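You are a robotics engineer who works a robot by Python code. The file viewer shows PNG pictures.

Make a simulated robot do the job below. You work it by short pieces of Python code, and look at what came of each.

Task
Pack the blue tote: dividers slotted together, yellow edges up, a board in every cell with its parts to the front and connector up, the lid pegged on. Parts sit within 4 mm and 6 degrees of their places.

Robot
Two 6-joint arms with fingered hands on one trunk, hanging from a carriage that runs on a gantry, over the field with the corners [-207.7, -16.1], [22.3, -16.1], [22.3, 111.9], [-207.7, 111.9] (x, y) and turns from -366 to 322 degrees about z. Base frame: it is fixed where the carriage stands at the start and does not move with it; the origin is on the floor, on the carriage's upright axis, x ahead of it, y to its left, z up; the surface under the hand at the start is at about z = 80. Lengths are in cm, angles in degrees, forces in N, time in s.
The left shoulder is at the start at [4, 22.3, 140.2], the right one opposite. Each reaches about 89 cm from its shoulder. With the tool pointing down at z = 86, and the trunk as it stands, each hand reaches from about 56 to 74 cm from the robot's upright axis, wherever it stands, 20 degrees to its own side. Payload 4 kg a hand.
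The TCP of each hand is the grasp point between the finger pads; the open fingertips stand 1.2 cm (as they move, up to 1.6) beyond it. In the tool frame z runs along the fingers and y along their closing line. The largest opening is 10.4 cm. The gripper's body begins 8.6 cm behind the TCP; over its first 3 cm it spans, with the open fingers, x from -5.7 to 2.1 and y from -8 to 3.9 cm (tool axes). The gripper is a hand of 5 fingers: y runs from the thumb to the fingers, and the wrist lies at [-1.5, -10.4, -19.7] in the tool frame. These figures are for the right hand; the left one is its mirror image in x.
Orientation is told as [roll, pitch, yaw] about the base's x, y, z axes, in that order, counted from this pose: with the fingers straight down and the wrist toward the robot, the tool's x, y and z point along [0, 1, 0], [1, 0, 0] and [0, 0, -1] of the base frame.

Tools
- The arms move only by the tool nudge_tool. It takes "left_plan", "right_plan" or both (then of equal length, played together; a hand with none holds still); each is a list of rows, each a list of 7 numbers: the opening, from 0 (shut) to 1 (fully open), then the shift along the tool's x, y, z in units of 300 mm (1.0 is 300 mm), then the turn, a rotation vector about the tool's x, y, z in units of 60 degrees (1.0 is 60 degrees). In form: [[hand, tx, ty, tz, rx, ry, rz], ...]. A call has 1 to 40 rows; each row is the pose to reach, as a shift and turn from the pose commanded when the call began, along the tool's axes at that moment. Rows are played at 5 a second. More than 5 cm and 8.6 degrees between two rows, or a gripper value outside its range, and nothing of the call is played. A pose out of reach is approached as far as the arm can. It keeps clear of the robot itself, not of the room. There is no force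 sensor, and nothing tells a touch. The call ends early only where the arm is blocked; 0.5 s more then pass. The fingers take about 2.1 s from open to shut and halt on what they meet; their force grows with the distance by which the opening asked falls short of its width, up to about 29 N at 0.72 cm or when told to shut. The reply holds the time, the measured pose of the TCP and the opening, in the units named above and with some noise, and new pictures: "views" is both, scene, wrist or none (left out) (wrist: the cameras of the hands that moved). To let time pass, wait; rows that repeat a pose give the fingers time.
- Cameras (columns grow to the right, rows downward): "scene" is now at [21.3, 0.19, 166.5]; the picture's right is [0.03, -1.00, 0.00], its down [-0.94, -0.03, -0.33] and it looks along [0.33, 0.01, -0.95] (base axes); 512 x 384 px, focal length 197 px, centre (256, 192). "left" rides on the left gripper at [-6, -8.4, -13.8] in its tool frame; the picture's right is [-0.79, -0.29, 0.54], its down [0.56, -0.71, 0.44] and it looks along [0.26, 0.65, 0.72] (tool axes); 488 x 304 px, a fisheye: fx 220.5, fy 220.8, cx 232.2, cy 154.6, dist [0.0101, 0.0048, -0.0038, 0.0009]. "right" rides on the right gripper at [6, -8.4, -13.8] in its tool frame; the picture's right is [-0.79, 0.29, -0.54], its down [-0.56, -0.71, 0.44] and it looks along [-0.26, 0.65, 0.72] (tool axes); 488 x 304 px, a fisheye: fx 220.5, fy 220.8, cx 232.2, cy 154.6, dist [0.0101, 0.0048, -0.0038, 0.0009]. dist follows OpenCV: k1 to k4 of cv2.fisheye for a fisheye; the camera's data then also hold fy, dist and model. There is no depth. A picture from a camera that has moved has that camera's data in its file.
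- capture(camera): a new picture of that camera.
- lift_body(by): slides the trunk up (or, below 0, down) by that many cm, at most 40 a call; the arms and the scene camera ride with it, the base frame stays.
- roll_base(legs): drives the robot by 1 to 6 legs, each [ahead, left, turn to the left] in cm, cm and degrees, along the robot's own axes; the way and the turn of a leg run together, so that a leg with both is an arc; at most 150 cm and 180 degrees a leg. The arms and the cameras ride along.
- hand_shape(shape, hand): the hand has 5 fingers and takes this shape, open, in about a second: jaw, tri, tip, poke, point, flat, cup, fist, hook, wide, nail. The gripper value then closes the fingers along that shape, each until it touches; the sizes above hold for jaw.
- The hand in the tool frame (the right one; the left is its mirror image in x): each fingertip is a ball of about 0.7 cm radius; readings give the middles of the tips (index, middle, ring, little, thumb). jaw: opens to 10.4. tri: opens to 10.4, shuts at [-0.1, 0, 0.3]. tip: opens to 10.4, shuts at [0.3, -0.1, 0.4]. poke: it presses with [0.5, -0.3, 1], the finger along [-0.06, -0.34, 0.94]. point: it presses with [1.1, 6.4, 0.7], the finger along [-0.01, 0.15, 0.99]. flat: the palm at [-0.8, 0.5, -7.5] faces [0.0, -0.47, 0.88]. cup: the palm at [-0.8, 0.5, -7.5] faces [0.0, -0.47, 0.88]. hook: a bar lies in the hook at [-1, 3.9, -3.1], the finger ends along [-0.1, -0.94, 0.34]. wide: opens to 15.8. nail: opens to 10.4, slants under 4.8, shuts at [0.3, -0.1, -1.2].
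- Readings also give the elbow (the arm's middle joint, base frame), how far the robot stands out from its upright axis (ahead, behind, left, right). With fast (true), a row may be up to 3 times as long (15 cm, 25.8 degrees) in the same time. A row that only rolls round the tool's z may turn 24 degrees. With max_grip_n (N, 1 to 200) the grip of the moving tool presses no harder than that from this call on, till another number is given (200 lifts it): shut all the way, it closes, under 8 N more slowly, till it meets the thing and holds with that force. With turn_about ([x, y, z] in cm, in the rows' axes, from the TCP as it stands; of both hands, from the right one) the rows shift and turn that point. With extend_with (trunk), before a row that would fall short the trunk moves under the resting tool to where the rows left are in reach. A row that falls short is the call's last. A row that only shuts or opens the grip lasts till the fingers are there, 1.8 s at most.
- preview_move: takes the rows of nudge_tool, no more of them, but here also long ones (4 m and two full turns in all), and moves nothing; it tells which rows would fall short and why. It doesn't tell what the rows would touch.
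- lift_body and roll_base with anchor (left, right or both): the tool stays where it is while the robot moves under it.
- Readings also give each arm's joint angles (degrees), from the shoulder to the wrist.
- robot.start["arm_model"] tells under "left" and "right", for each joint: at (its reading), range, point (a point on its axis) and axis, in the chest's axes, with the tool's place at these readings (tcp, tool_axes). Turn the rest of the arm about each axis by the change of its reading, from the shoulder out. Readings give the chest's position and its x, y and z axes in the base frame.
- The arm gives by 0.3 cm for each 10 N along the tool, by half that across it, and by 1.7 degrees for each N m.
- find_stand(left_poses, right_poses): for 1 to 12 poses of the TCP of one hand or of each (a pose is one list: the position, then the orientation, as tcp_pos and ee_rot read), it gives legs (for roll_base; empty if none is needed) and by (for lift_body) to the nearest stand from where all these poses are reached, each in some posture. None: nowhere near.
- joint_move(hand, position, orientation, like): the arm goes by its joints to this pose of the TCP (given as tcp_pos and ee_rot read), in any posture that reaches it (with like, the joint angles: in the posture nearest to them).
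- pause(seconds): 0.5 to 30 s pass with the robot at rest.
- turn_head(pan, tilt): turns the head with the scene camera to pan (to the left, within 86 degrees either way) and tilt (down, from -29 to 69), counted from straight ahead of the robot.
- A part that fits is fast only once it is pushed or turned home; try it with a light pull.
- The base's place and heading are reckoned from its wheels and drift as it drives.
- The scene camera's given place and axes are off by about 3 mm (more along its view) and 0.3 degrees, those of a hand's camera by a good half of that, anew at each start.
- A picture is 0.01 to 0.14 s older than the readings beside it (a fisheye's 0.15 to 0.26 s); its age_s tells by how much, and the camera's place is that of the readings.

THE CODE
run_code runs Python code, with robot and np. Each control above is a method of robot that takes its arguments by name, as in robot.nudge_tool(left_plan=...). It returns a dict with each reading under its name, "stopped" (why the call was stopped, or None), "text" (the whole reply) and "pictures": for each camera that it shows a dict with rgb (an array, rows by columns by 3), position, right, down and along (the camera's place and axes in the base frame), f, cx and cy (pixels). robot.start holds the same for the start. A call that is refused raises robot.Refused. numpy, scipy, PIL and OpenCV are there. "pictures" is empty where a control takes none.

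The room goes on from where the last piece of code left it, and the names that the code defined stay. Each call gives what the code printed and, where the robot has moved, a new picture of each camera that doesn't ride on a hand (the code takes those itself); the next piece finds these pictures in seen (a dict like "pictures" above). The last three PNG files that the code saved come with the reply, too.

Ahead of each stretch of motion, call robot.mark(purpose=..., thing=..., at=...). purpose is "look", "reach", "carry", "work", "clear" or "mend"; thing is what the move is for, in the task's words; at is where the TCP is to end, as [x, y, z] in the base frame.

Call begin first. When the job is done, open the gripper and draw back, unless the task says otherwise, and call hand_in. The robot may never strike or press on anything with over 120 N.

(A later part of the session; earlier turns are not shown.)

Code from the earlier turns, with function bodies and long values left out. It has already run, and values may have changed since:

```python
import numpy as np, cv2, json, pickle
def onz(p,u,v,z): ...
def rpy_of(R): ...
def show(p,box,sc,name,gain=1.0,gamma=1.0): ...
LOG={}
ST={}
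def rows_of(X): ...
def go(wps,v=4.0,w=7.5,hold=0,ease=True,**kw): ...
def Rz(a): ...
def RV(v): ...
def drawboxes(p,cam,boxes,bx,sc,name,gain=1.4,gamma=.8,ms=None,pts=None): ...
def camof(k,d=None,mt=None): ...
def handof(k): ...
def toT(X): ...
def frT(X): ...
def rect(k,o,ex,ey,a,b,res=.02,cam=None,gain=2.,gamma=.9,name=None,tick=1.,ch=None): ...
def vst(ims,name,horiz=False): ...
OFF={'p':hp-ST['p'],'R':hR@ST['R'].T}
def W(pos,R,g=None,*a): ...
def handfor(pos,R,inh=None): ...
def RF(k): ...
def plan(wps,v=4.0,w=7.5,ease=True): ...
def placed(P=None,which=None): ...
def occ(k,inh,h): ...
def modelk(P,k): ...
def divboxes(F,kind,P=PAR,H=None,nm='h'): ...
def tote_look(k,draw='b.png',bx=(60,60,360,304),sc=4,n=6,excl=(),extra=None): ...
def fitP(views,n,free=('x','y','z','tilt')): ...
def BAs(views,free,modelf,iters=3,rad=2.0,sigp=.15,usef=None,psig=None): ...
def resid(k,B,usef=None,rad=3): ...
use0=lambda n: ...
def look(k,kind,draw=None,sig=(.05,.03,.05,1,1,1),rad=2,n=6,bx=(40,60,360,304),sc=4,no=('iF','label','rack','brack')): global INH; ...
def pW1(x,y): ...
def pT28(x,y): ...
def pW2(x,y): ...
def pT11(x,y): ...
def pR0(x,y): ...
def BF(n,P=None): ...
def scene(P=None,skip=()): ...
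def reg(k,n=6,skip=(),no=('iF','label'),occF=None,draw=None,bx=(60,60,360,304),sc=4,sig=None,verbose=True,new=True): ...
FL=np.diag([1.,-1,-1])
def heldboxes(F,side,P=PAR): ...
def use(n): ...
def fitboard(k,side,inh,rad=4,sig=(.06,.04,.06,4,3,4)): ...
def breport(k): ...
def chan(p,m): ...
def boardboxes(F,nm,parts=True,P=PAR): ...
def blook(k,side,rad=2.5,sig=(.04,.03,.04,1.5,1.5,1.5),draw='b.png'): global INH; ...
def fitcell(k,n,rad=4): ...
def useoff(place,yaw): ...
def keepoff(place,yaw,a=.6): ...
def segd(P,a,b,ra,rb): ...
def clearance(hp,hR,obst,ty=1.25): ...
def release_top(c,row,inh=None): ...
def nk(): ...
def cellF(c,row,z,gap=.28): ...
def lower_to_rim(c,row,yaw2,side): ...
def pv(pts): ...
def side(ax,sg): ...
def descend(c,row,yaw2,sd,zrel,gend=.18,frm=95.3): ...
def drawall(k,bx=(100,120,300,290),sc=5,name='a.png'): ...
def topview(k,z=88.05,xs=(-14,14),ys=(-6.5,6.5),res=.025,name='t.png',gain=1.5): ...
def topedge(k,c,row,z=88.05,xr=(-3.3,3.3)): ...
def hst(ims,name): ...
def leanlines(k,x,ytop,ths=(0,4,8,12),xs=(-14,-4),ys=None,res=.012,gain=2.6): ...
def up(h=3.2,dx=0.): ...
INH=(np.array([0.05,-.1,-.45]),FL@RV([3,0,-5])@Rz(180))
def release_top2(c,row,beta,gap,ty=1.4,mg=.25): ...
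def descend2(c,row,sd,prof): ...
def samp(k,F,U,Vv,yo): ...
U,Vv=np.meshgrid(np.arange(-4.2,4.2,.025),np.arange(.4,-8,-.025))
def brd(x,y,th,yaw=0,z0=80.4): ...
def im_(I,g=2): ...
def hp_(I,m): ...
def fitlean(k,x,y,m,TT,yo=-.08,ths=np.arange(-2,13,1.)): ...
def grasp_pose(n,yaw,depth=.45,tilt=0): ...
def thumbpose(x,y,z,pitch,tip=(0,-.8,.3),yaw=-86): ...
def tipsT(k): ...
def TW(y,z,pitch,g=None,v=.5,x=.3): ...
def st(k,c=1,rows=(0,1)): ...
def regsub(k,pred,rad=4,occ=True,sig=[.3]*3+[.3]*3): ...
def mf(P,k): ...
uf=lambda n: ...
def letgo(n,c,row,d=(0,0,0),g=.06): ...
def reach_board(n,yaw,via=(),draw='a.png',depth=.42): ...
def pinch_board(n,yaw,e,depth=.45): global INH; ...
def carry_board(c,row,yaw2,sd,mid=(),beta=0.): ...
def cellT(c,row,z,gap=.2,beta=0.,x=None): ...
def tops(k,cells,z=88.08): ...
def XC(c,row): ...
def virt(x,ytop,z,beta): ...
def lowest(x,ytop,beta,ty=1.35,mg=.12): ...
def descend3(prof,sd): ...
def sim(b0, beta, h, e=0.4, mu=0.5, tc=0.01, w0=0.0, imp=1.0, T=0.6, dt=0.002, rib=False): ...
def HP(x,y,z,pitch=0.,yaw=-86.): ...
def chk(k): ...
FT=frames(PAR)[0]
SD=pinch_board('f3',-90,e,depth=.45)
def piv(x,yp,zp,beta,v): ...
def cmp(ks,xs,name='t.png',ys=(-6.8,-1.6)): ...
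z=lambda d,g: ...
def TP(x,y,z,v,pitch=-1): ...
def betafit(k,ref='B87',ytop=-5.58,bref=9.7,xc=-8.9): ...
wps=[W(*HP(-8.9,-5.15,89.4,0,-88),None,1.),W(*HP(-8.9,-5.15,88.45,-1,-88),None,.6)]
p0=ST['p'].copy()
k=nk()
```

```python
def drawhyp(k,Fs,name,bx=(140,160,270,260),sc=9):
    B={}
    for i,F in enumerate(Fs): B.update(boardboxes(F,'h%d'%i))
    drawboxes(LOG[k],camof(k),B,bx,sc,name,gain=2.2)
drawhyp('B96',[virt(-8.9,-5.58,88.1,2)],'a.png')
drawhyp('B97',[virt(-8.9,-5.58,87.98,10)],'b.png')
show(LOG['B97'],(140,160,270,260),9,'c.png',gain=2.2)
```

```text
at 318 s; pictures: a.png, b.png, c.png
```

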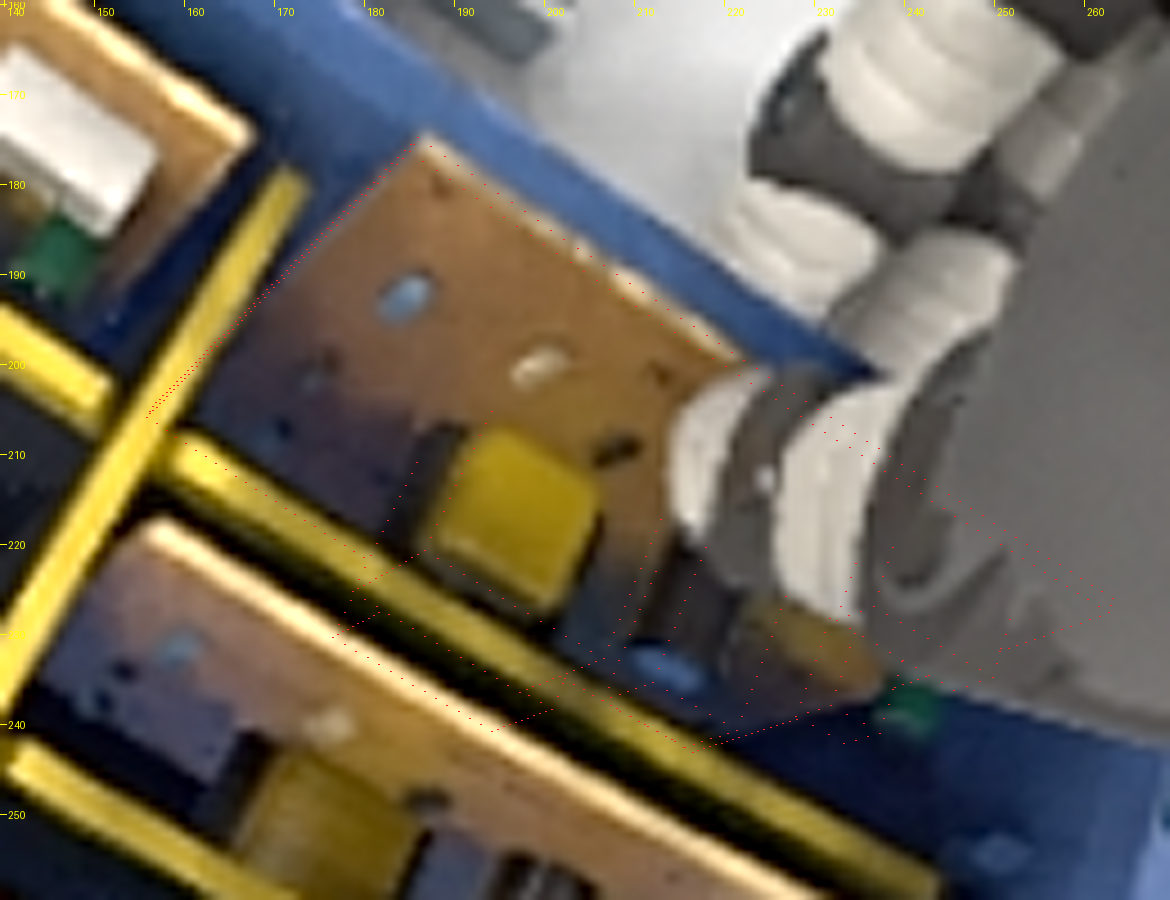

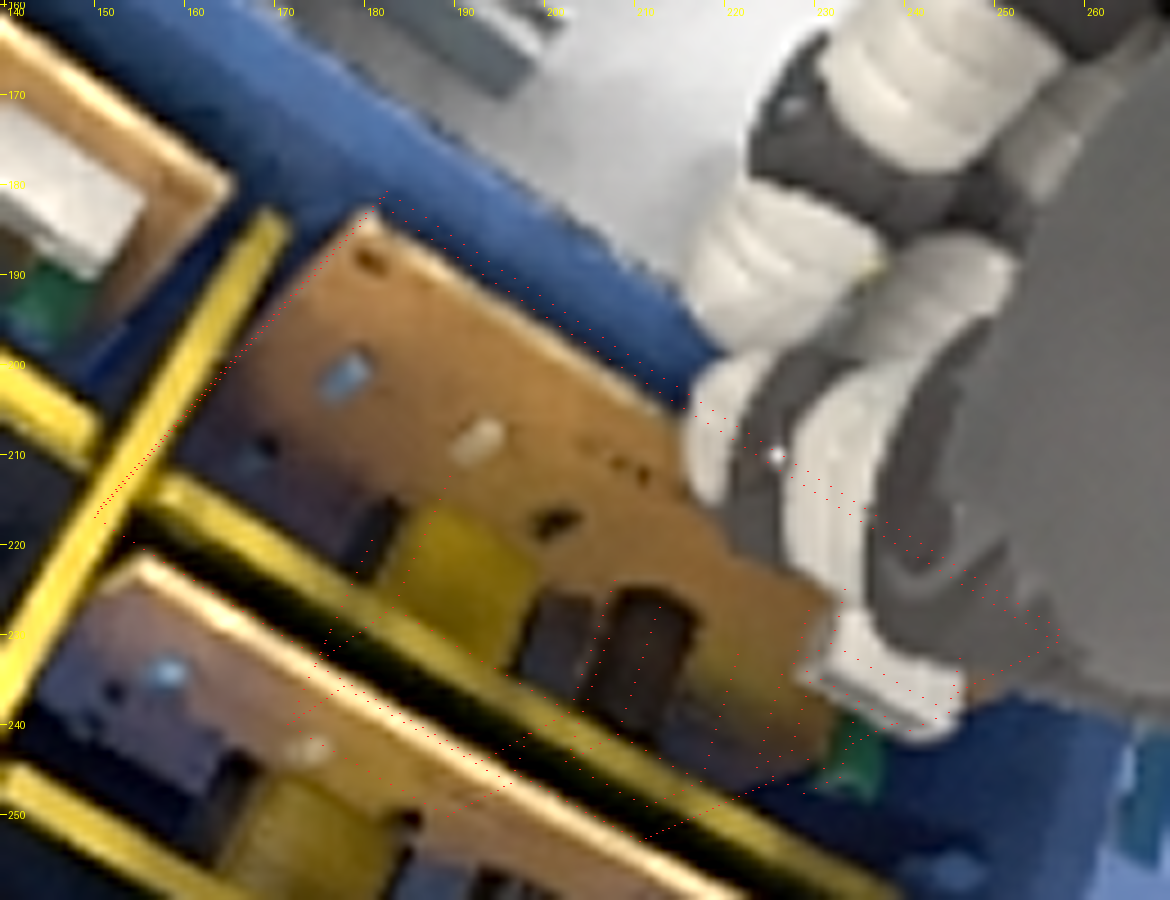

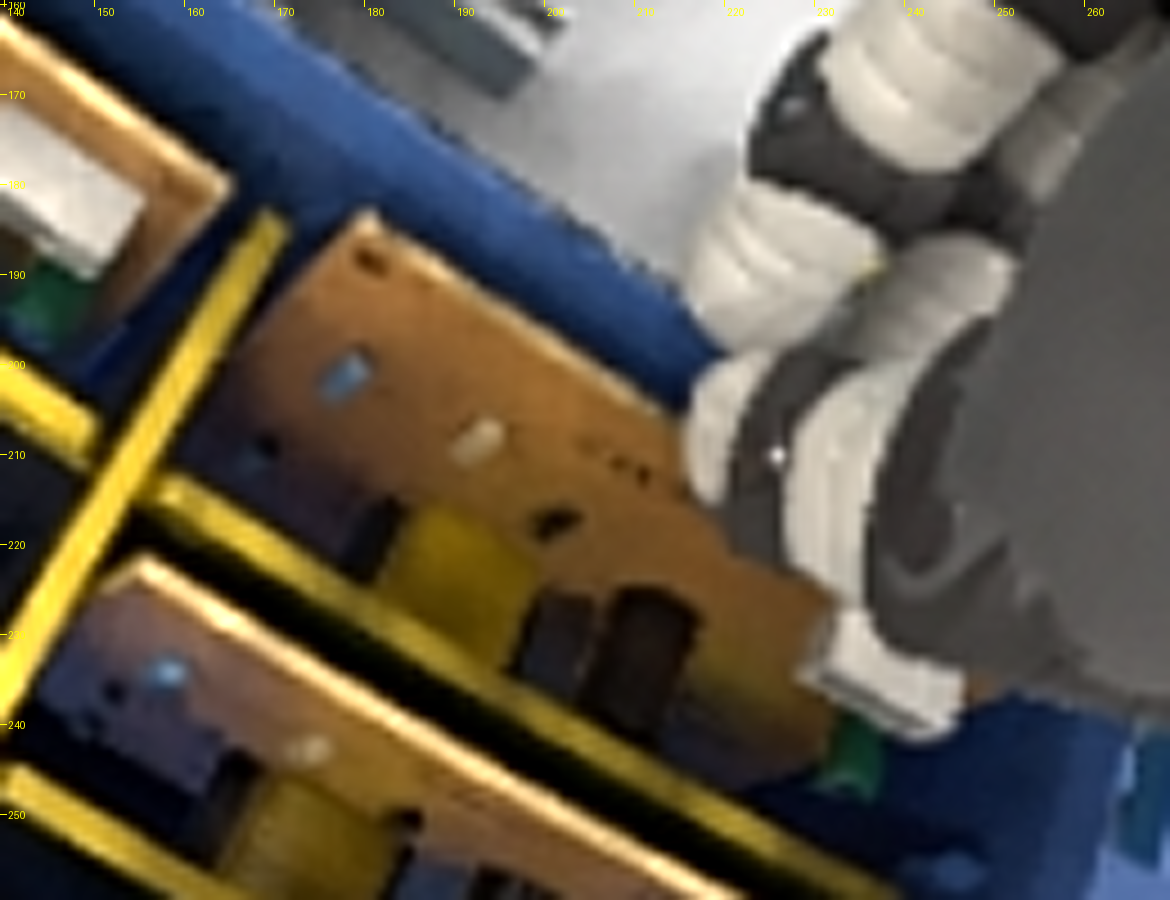

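```python
k='B97'
print(toT(onz(camof(k),180.2,183.2,88.03)),toT(onz(camof(k),214,204.6,88.03)),'B96',toT(onz(camof('B96'),186.5,175.2,88.1)),toT(onz(camof('B96'),219,198,88.1)))
def fit2(k,ref,Fref,yts,bs,dxs=(-.15,-.075,0,.075,.15),xc=-8.9,m=None):
    m=(U>1.5)&(U<3.9)&(Vv<.1)&(Vv>-5.) if m is None else m
    a=hp_(samp(ref,Fref,U,Vv,.1),m); a=(a-a.mean())/a.std(); out=[]
    for yt in yts:
        for b in bs:
            for dx in dxs:
                G=(frT([xc+dx,yt,80.45+7.65*np.cos(np.radians(b))]),FT[1]@RV([b,0,0]))
                c=hp_(samp(k,G,U,Vv,.1),m); out.append((np.mean(a*(c-c.mean()))/c.std(),yt,b,dx))
    out.sort(reverse=True); return np.array(out[:5]).round(2)
Fr=(frT([-8.9,-5.58,80.45+7.65*np.cos(np.radians(9.7))]),FT[1]@RV([9.7,0,0]))
print(fit2('B97','B87',Fr,np.arange(-5.6,-5.0,.06),np.arange(2,12,1.)))
print(fit2('B96','B87',Fr,np.arange(-5.72,-5.4,.06),np.arange(0,6,1.)))
print(fit2('B93','B87',Fr,np.arange(-5.72,-5.4,.06),np.arange(3,10,1.)))
```

```text
[-4.96 -5.33 88.03] [-8.15 -5.43 88.03] B96 [-5.08 -5.66 88.1 ] [-8.13 -5.62 88.1 ]
[[ 0.46 -5.24  9.    0.08]
 [ 0.45 -5.24  8.    0.08]
 [ 0.45 -5.18  8.    0.08]
 [ 0.45 -5.3  10.    0.08]
 [ 0.45 -5.24  8.    0.  ]]
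[[ 0.5  -5.6   2.   -0.08]
 [ 0.49 -5.6   3.   -0.08]
 [ 0.49 -5.6   4.    0.  ]
 [ 0.49 -5.54  1.   -0.08]
 [ 0.49 -5.66  4.   -0.08]]
[[ 0.52 -5.6   8.    0.  ]
 [ 0.52 -5.6   7.    0.  ]
 [ 0.51 -5.66  9.    0.  ]
 [ 0.5  -5.54  6.    0.  ]
 [ 0.49 -5.66  8.    0.  ]]
at 318 s; pictures: none, as the robot has not moved
```

```python
robot.mark(purpose='mend',thing='board',at=list(map(float,frT([-8.8,-6.6,89.]))))
r=go([(ST['p'],ST['R'],0.25)],hold=0)
OFF['p']=np.array([.18,-.38,-.2])
wps=[TP(-8.8,-4.6,89.15,.7),TP(-8.8,-4.93,89.0,.4),TP(-8.8,-4.93,88.72,.3)]
r=go(wps,hold=2,ease=False)
k=nk(); reg(k,verbose=False); print(k,toT(handof(k)[0]),tipsT(k),OFF['p'])
def topline(k,z=88.05):
    p=topedge(k,0,3,z=z,xr=(1.2,3.6)); 
    im,I,s,t=rect(k,frT([0,0,z]),FT[1][:,0],FT[1][:,1],(-9.5,-3),(-6.8,-3),res=.006,gain=2.2,tick=.5); return im
vst([topline('B97'),topline(k)],'a.png')
```

```text
t 319.0 rows 1 stopped None | at [30.19 -5.96 89.02] [  0.03  -0.97 -88.07] err [ 0.18 -0.39 -0.26] [-0.15 -0.28  0.1 ] gap 2.78 chest 150.01
t 320.7 rows 6 stopped None | at [30.16 -7.1  88.97] [  0.12  -0.95 -88.02] err [ 0.04 -0.22 -0.27] [-0.14 -0.31  0.29] gap 2.81 chest 150.01
B98 [-8.66 -7.05 89.13] [[-7.88 -9.05 88.74]
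 [-9.58 -9.08 88.87]
 [-8.73 -4.96 88.77]] [ 0.22 -0.3  -0.11]
at 321 s; pictures: scene, a.png
```

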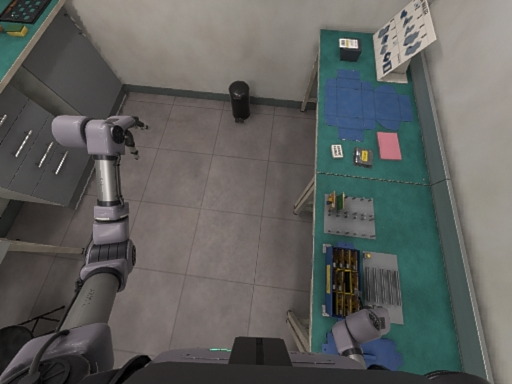

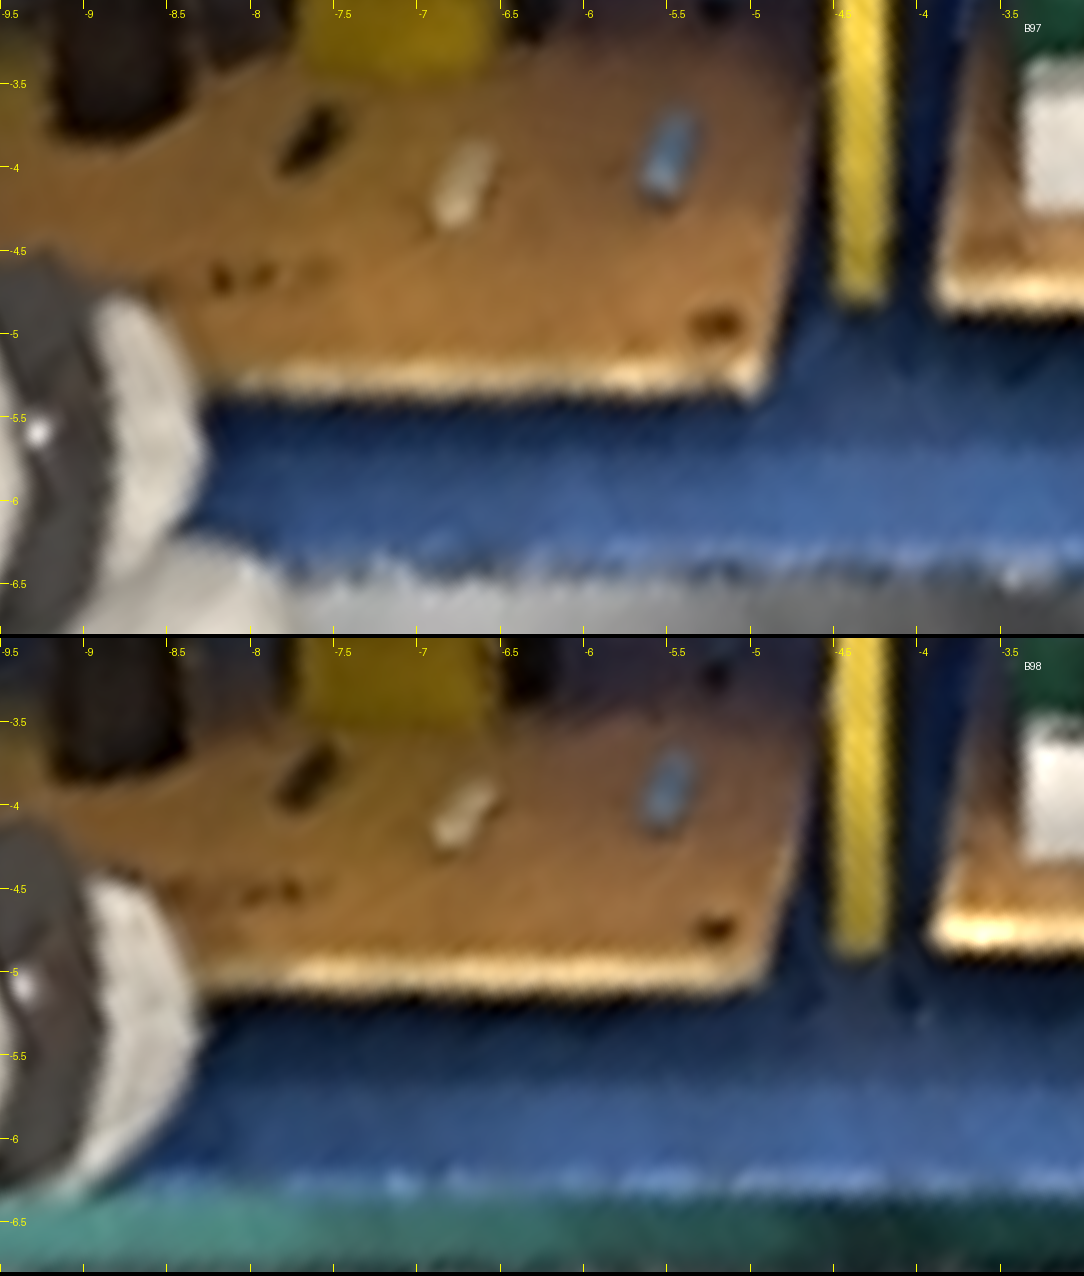

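```python
print(fit2('B98','B87',Fr,np.arange(-5.2,-4.8,.05),np.arange(-6,9,1.)))
print(fit2('B97','B87',Fr,np.arange(-5.4,-5.1,.05),np.arange(0,12,1.)))
drawhyp('B98',[virt(-8.83,-5.0,88.08,3.5)],'a.png')
cmp(['B98'],(-13.5,4.6),ys=(-6.8,0))
```

```text
[[ 0.52 -4.95  4.    0.  ]
 [ 0.5  -5.    5.    0.  ]
 [ 0.5  -4.9   3.    0.  ]
 [ 0.49 -4.95  3.    0.  ]
 [ 0.49 -4.95  5.    0.08]]
[[ 0.46 -5.25  9.    0.08]
 [ 0.46 -5.2   8.    0.08]
 [ 0.45 -5.3  10.    0.08]
 [ 0.45 -5.25  8.    0.  ]
 [ 0.45 -5.25  8.    0.08]]
[array([ -2.89,   1.76, 102.76])]
at 321 s; pictures: a.png, t.png
```

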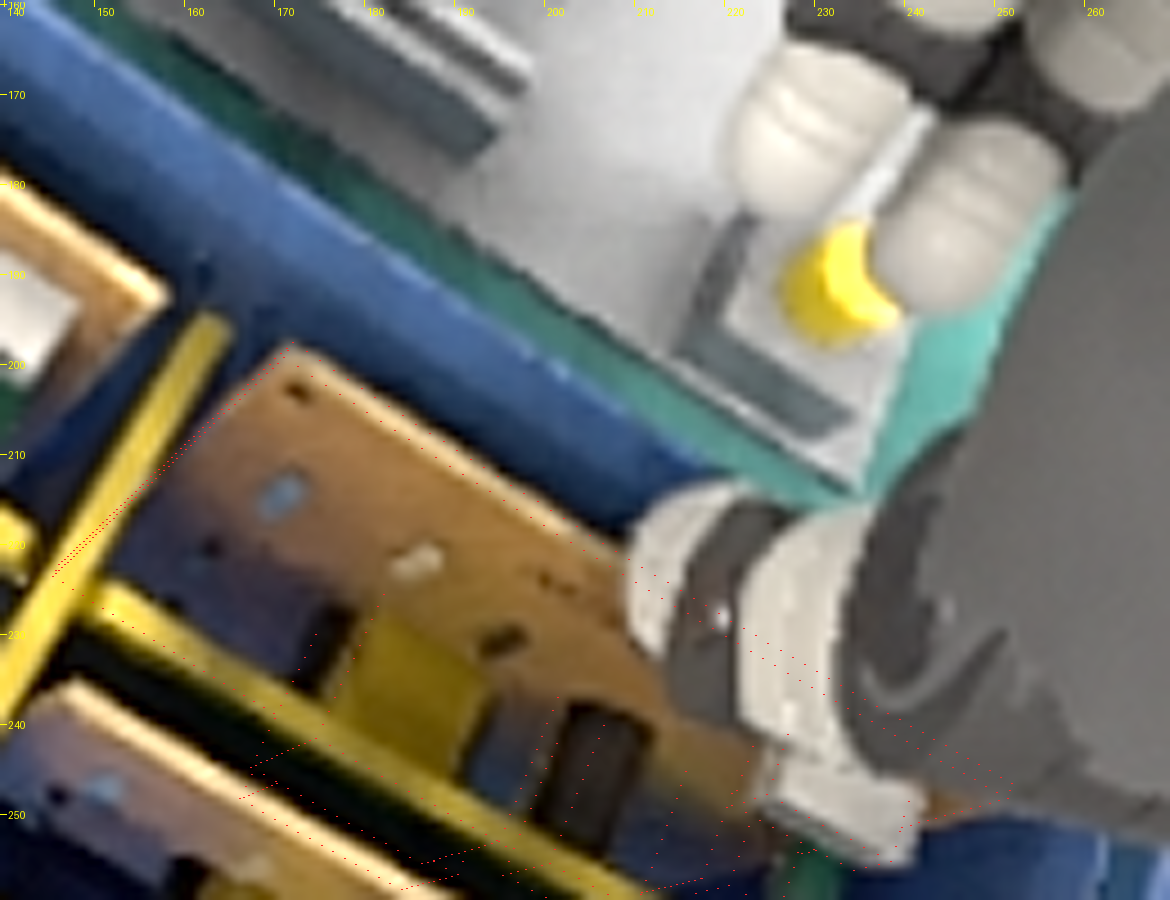

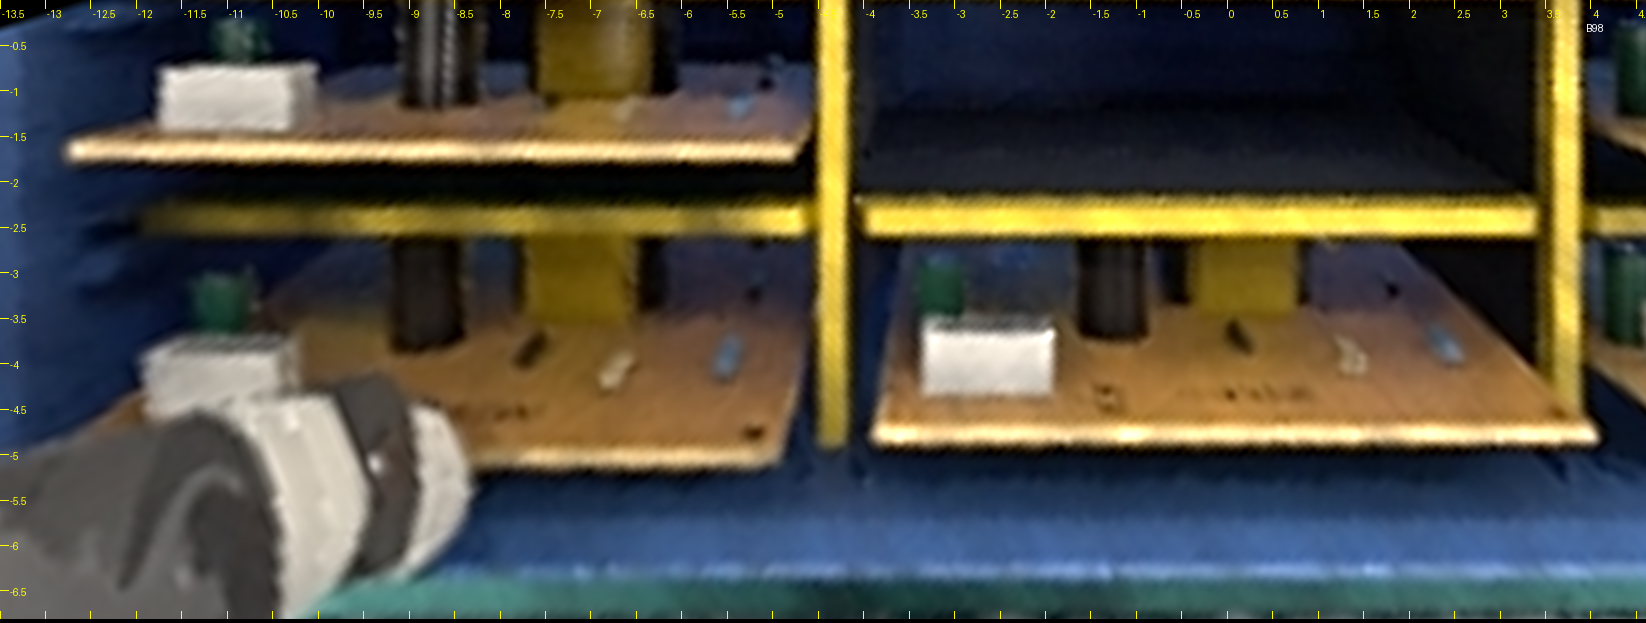

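```python
print(INH, SD)
INHt=(np.array([.08,-.08,-.4]),FL@RV([3.2,0,-4.9]))
for b in(-5,0,3,6,9,12):
    hp,hR=handfor(*virt(0,1.48,88.08,b),inh=INHt)
    print(b,toT(hp).round(2),rpy_of(hR),[ (ty,round(clearance(hp,hR,[frT([0,3.92,88.1])],ty=ty),2)) for ty in(.75,1.1,1.25,1.4)])
for q in ('B96','B98'): print(LOG[q]['tips'],LOG[q]['gap'])
for q in LOG:
    if q[0]=='B' and q[-1]!='s' and 'gap' in LOG[q]: print(q,LOG[q]['gap'],LOG[q]['tips'][[0,1,4],1],end=' | ')
```

```text
(array([ 0.15, -0.07, -0.42]), array([[ 0.99,  0.12,  0.03],
       [ 0.11, -0.99,  0.08],
       [ 0.04, -0.08, -1.  ]])) tan
-5 [-0.07  1.34 87.7 ] [ -0.57  -8.18 -85.08] [(0.75, np.float64(0.14)), (1.1, np.float64(-0.15)), (1.25, np.float64(-0.28)), (1.4, np.float64(-0.41))]
0 [-0.07  1.37 87.69] [ -0.14  -3.2  -85.13] [(0.75, np.float64(0.27)), (1.1, np.float64(-0.02)), (1.25, np.float64(-0.14)), (1.4, np.float64(-0.27))]
3 [-0.07  1.39 87.68] [  0.12  -0.21 -85.13] [(0.75, np.float64(0.35)), (1.1, np.float64(0.06)), (1.25, np.float64(-0.07)), (1.4, np.float64(-0.19))]
6 [-0.07  1.41 87.68] [  0.38   2.78 -85.13] [(0.75, np.float64(0.42)), (1.1, np.float64(0.13)), (1.25, np.float64(-0.0)), (1.4, np.float64(-0.13))]
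9 [-0.07  1.43 87.67] [  0.63   5.77 -85.11] [(0.75, np.float64(0.48)), (1.1, np.float64(0.19)), (1.25, np.float64(0.06)), (1.4, np.float64(-0.06))]
12 [-0.07  1.46 87.67] [  0.89   8.76 -85.07] [(0.75, np.float64(0.54)), (1.1, np.float64(0.25)), (1.25, np.float64(0.12)), (1.4, np.float64(-0.0))]
[[ 0.6   0.65  0.41]
 [-1.05  0.58  0.35]
 [-2.69 -0.59 -6.14]
 [-4.2  -0.89 -6.63]
 [ 0.03 -0.88  0.18]] 0.32
[[ 0.7   2.02  0.42]
 [-1.    1.99  0.29]
 [-2.59 -0.72 -5.56]
 [-4.28 -1.01 -6.18]
 [ 0.01 -2.09  0.32]] 2.81
B0 1.66 [ 1.4   1.41 -1.47] | B1 1.66 [ 1.4   1.41 -1.47] | B2 0.0 [ 0.62  0.45 -0.79] | B3 0.0 [ 0.42  0.38 -0.68] | B4 0.0 [ 0.42  0.38 -0.68] | B5 0.0 [ 0.44  0.38 -0.69] | B6 0.0 [ 0.4   0.39 -0.68] | B7 0.0 [ 0.4   0.39 -0.68] | B8 0.0 [ 0.4   0.39 -0.68] | B9 1.48 [ 1.4   1.32 -1.49] | B11 1.48 [ 1.4   1.32 -1.49] | B12 0.0 [ 0.51  0.34 -0.61] | B13 0.0 [ 0.51  0.34 -0.61] | B14 0.0 [ 0.51  0.34 -0.61] | B15 0.0 [ 0.51  0.34 -0.61] | B16 1.31 [ 1.33  1.13 -1.38] | B17 1.36 [ 1.33  1.37 -1.38] | B18 0.02 [ 0.44  0.29 -0.75] | B19 0.02 [ 0.44  0.29 -0.75] | B20 1.18 [ 1.43  1.32 -1.43] | B21 1.2 [ 1.43  1.32 -1.43] | B22 0.01 [ 0.47  0.34 -0.56] | B23 1.25 [ 1.3   1.24 -1.42] | B24 0.0 [ 0.59  0.56 -0.47] | B25 0.0 [ 0.59  0.56 -0.47] | B26 0.0 [ 0.59  0.56 -0.47] | B27 1.31 [ 1.35  1.37 -1.41] | B28 1.31 [ 1.35  1.37 -1.41] | B29 0.0 [ 0.44  0.4  -0.59] | B30 0.0 [ 0.44  0.4  -0.59] | B31 0.0 [ 0.43  0.28 -0.54] | B32 0.39 [ 0.88  0.85 -0.86] | B33 0.59 [ 0.88  0.85 -1.16] | B34 0.54 [ 0.88  0.85 -1.02] | B35 0.36 [ 0.88  0.85 -0.95] | B36 0.0 [ 0.64  0.4  -0.71] | B37 0.0 [ 0.64  0.48 -0.54] | B38 1.3 [ 1.38  1.26 -1.32] | B39 0.08 [ 0.63  0.55 -0.61] | B40 0.08 [ 0.63  0.55 -0.61] | B41 0.08 [ 0.63  0.55 -0.61] | B42 0.08 [ 0.63  0.55 -0.61] | B43 1.34 [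 1.28  1.25 -1.32] | B44 0.02 [ 0.38  0.35 -0.72] | B45 0.02 [ 0.38  0.35 -0.72] | B46 0.02 [ 0.38  0.35 -0.72] | B47 1.09 [ 1.34  1.28 -1.45] | B48 0.02 [ 0.66  0.55 -0.49] | B49 0.02 [ 0.66  0.55 -0.47] | B50 1.36 [ 1.23  1.22 -1.41] | B51 0.02 [ 0.45  0.08 -0.18] | B52 0.02 [ 0.45  0.08 -0.18] | B53 1.13 [ 1.29  1.27 -1.3 ] | B54 0.0 [ 0.57  0.43 -0.54] | B55 0.0 [ 0.57  0.5  -0.54] | B56 1.45 [ 1.79  1.21 -1.42] | B57 2.03 [ 1.68  1.78 -1.83] | B58 0.23 [ 0.82  0.72 -1.17] | B59 0.24 [ 0.82  0.86 -0.99] | B60 2.47 [ 2.1   2.   -2.08] | B61 1.47 [ 1.38  1.34 -1.39] | B62 0.05 [ 0.57  0.44 -0.61] | B63 0.0 [ 0.56  0.44 -0.67] | B64 0.97 [ 0.97  1.06 -1.05] | B65 0.0 [ 0.76  0.76 -0.81] | B66 0.02 [ 0.76  0.76 -0.81] | B67 0.0 [ 0.76  0.76 -0.81] | B68 0.0 [ 0.76  0.76 -0.68] | B69 0.0 [ 0.72  0.77 -0.78] | B70 2.4 [ 2.03  2.04 -2.11] | B71 0.01 [ 0.57  0.74 -0.9 ] | B72 0.01 [ 0.69  0.78 -0.8 ] | B73 2.26 [ 1.78  1.81 -1.91] | B74 2.26 [ 1.78  1.81 -1.91] | B75 0.06 [ 0.76  0.62 -0.82] | B76 0.01 [ 0.71  0.62 -0.65] | B77 0.0 [ 0.47  0.54 -0.99] | B78 0.0 [ 0.47  0.49 -0.99] | B79 0.0 [ 0.36  0.57 -1.06] | B80 2.64 [ 1.97  2.03 -2.04] | B81 2.64 [ 1.97  2.03 -2.04] | B82 0.01 [ 0.77  0.7  -0.85] | B83 0.01 [ 0.69  0.7  -0.85] | B84 0.01 [ 0.69  0.7  -0.85] | B85 2.43 [ 2.02  2.   -2.19] | B86 2.72 [ 2.02  2.   -2.24] | B87 2.42 [ 2.02  2.   -2.09] | B88 2.43 [ 2.02  2.   -2.09] | B89 2.75 [ 2.02  2.   -2.11] | B90 2.49 [ 2.02  2.   -2.1 ] | B91 2.64 [ 2.02  2.   -2.11] | B92 2.64 [ 2.02  2.   -2.11] | B93 2.64 [ 2.02  2.   -2.11] | B94 2.63 [ 2.02  2.   -2.11] | B95 2.64 [ 2.02  2.   -2.11] | B96 0.32 [ 0.65  0.58 -0.88] | B97 0.28 [ 0.65  0.61 -0.77] | B98 2.81 [ 2.02  1.99 -2.09] |
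at 321 s; pictures: none, as the robot has not moved
```

```python
p0=ST['p'].copy(); R_=ST['R'].copy()
robot.mark(purpose='mend',thing='board',at=list(map(float,frT([-.3,1.1,87.8]))))
OFF['p']=np.array([.13,-.2,-.1])
wps=[(p0+[0,.2,0],R_,None,.2),(p0+[0,.25,.6],R_,None,.6),(p0+[1.,1.2,2.0],R_,None,2),W(*HP(-2.5,.4,91.,2,-86),.09,3),W(*HP(-.3,1.5,89.4,3,-85.5),None,1.5)]
rr=robot.preview_move(right_plan=rows_of(plan(wps,ease=False))); print(rr['text'][:100])
r=go(wps,hold=2,ease=False)
k=nk(); reg(k,verbose=False); print(k,toT(handof(k)[0]),tipsT(k),OFF['p']); tops(k,[(0,3),(1,3),(0,2),(1,1),(1,0),(2,1)])
show(LOG[k],(60,60,400,304),4,'a.png',gain=1.8); topview(k,res=.02)
```

```text
every row is in reach
right fingertips at the last pose, as now bent (base frame): [[39.4, -0.6, 88.
t 322.8 rows 10 stopped None | at [38.79  1.07 89.5 ] [  0.81   2.89 -85.95] err [ 0.21 -0.48  0.  ] [-0.24 -0.62 -0.04] gap 1.1 chest 150.01
B99 [-0.2   1.35 89.51] [[ 0.59  0.26 89.24]
 [-1.1   0.2  89.07]
 [-0.3   2.54 89.39]] [ 0.23 -0.35  0.01]
[(1, 3, 4, -4.74, 'lean -0.2'), (0, 2, 7, -1.64, 'lean 2.3'), (1, 1, 4, 1.37, 'lean 3.7'), (1, 0, 16, 4.04, 'lean 1.1'), (2, 1, 16, 1.06, 'lean -0.8')] camera [  5.2   9.5 103.7]
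at 323 s; pictures: scene, a.png, t.png
```

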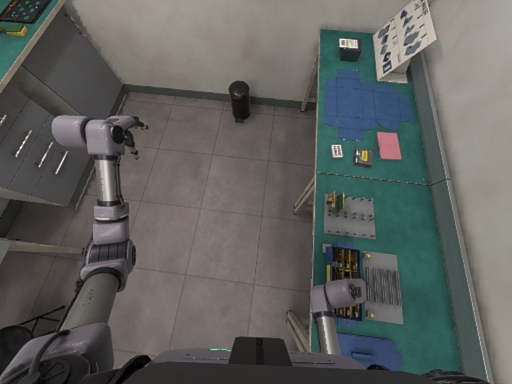

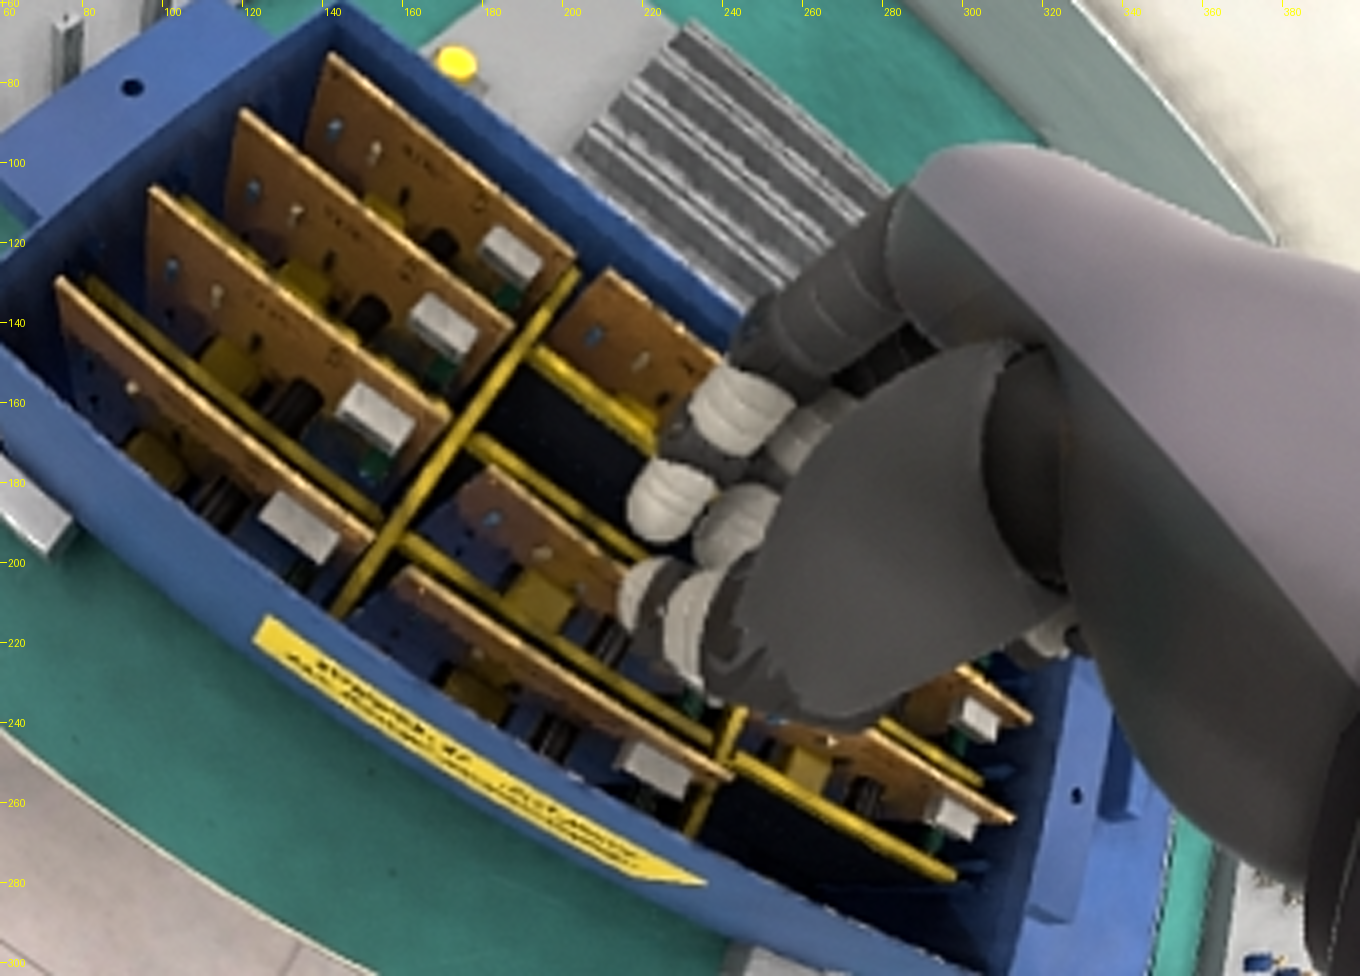

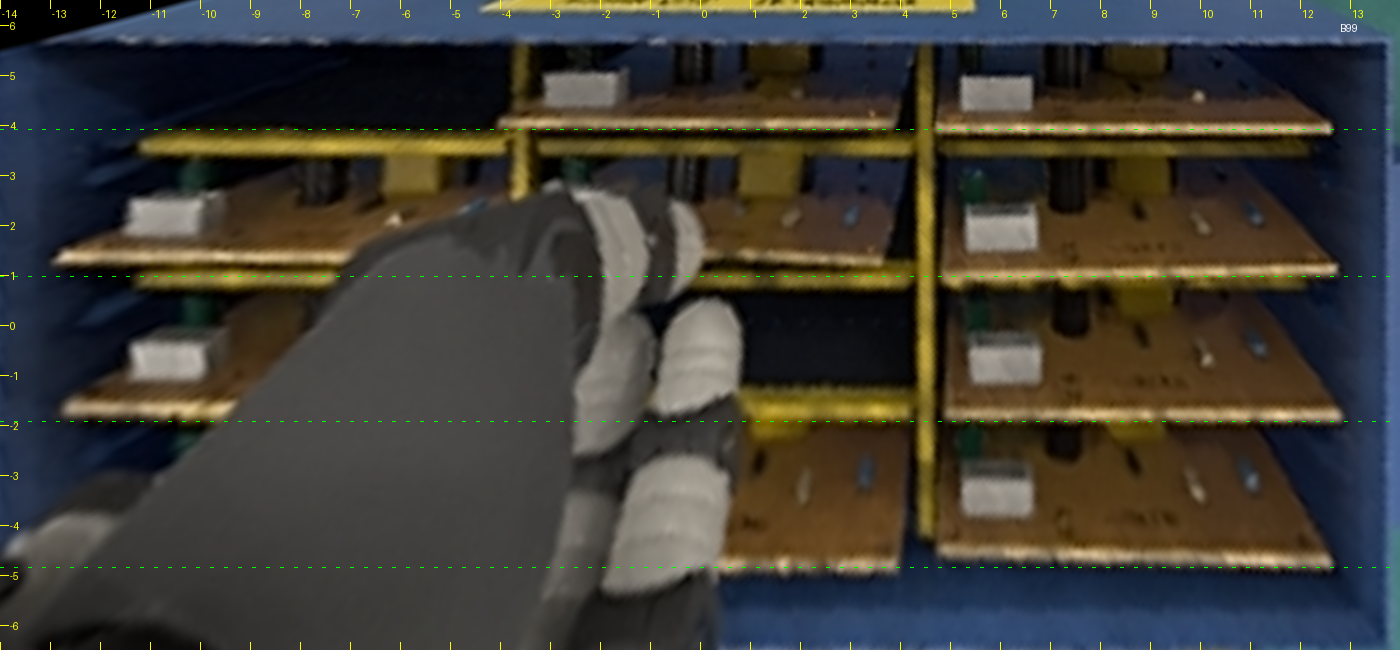

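```python
OFF['p']=np.array([.18,-.3,-.08])
wps=[W(*HP(-.25,1.4,88.4,3,-85.5),None,.7),W(*HP(-.25,1.12,87.78,3,-85.5),None,.5)]
r=go(wps,hold=0,ease=False)
r=go([(ST['p'],ST['R'],0.0)],hold=2,max_grip_n=8)
k=nk(); reg(k,verbose=False); print(k,toT(handof(k)[0]),tipsT(k),OFF['p']); tops(k,[(1,1),(1,0),(2,1)])
show(LOG[k],(120,120,320,290),5,'a.png',gain=1.8); cmp([k],(-5,13),ys=(-1,6))
```

```text
t 323.8 rows 3 stopped None | at [38.71  0.92 87.74] [  0.35   3.52 -85.49] err [ 0.12 -0.35 -0.12] [-0.05 -0.26  0.03] gap 1.07 chest 150.01
t 325.3 rows 3 stopped None | at [38.68  0.93 87.76] [  0.34   3.49 -85.51] err [ 0.1  -0.35 -0.1 ] [-0.09 -0.25  0.01] gap 0.0 chest 150.01
B100 [-0.2   1.14 87.79] [[ 0.46  0.51 87.29]
 [-1.16  0.74 87.39]
 [-0.25  1.74 87.51]] [ 0.23 -0.28 -0.07]
[(1, 0, 14, 4.05, 'lean 1.2'), (2, 1, 14, 1.08, 'lean -0.6')] camera [  5.2   9.1 102.1]
[array([  5.17,   9.12, 102.08])]
at 325 s; pictures: scene, a.png, t.png
```

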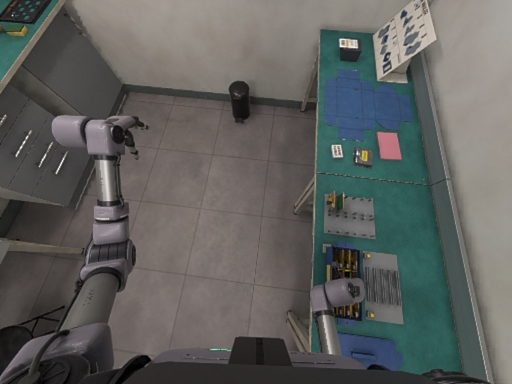

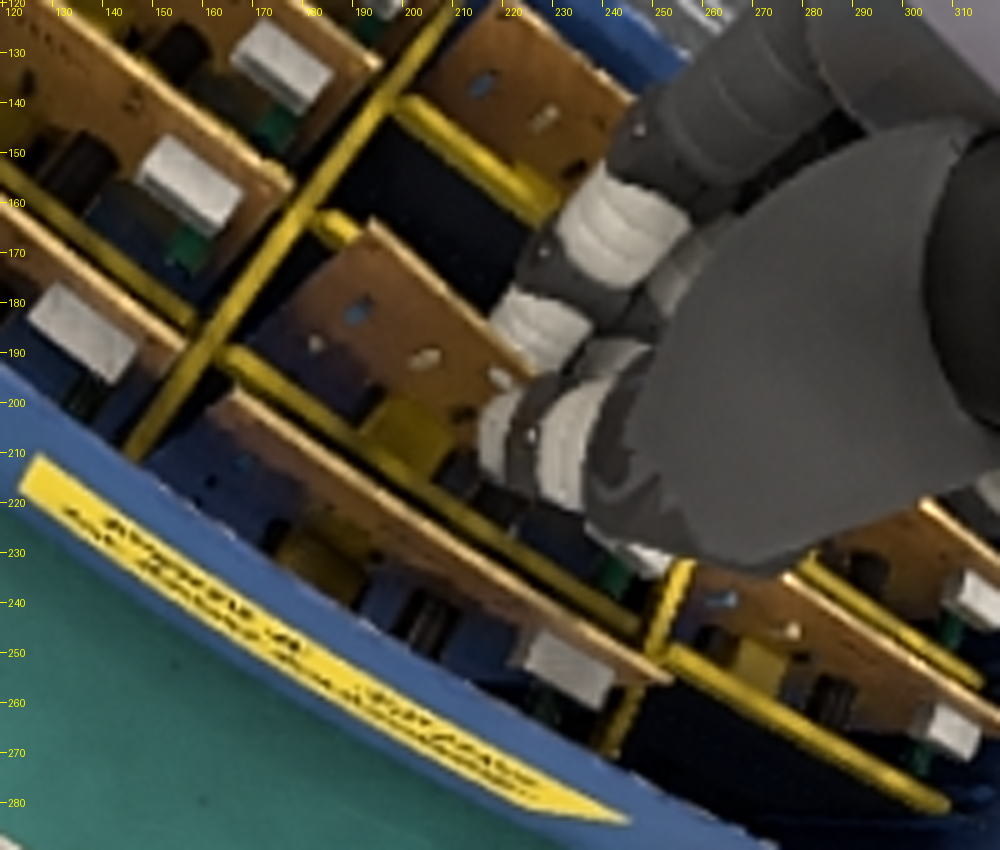

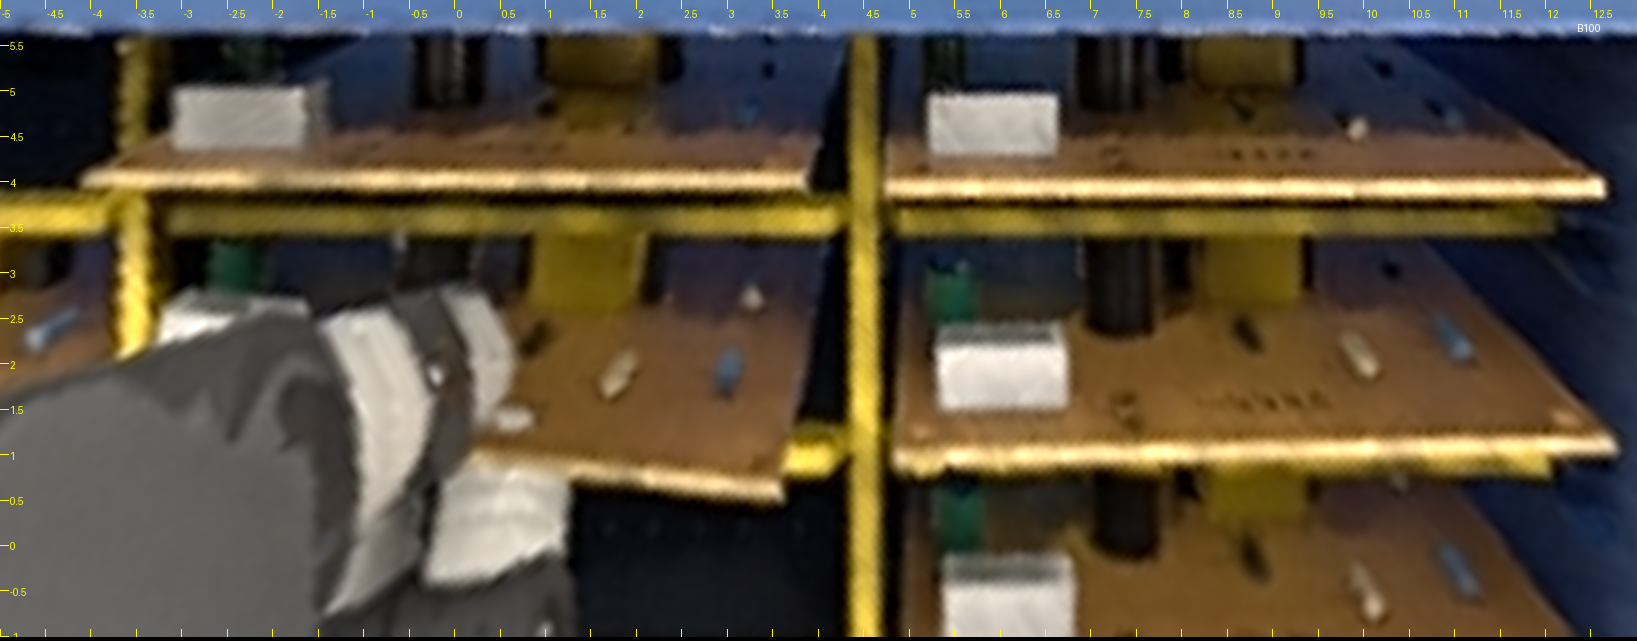

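```python
r=go([(ST['p']+[0,0,.3],ST['R'],None,.3),(ST['p']+[.25,.03,.33],Rz(6)@ST['R'],None,.3)],w=4,hold=2,ease=False)
k=nk(); reg(k,verbose=False); print(k,toT(handof(k)[0]),tipsT(k),OFF['p'])
show(LOG[k],(120,120,320,290),5,'a.png',gain=1.8)
vst([rect(k,frT([0,0,88.38]),FT[1][:,0],FT[1][:,1],(-5,9),(-1,6),res=.011,gain=2.2,tick=.5)[0]],'t.png')
print(fit2(k,'B87',Fr,np.arange(.9,1.3,.06),np.arange(-6,9,1.5),xc=0))
```

```text
t 326.6 rows 5 stopped None | at [38.8   0.94 88.07] [  0.18   3.48 -79.67] err [-0.03 -0.37 -0.12] [-0.1  -0.1  -0.14] gap 0.0 chest 150.01
B101 [-0.1   1.14 88.1 ] [[ 0.62  0.59 87.6 ]
 [-1.02  0.65 87.7 ]
 [-0.21  1.74 87.83]] [ 0.08 -0.31 -0.09]
[[ 0.36  1.02  1.5  -0.15]
 [ 0.35  0.96  3.   -0.15]
 [ 0.34  1.14  0.   -0.15]
 [ 0.33  0.9   3.   -0.15]
 [ 0.33  1.08  1.5  -0.15]]
at 327 s; pictures: scene, a.png, t.png
```

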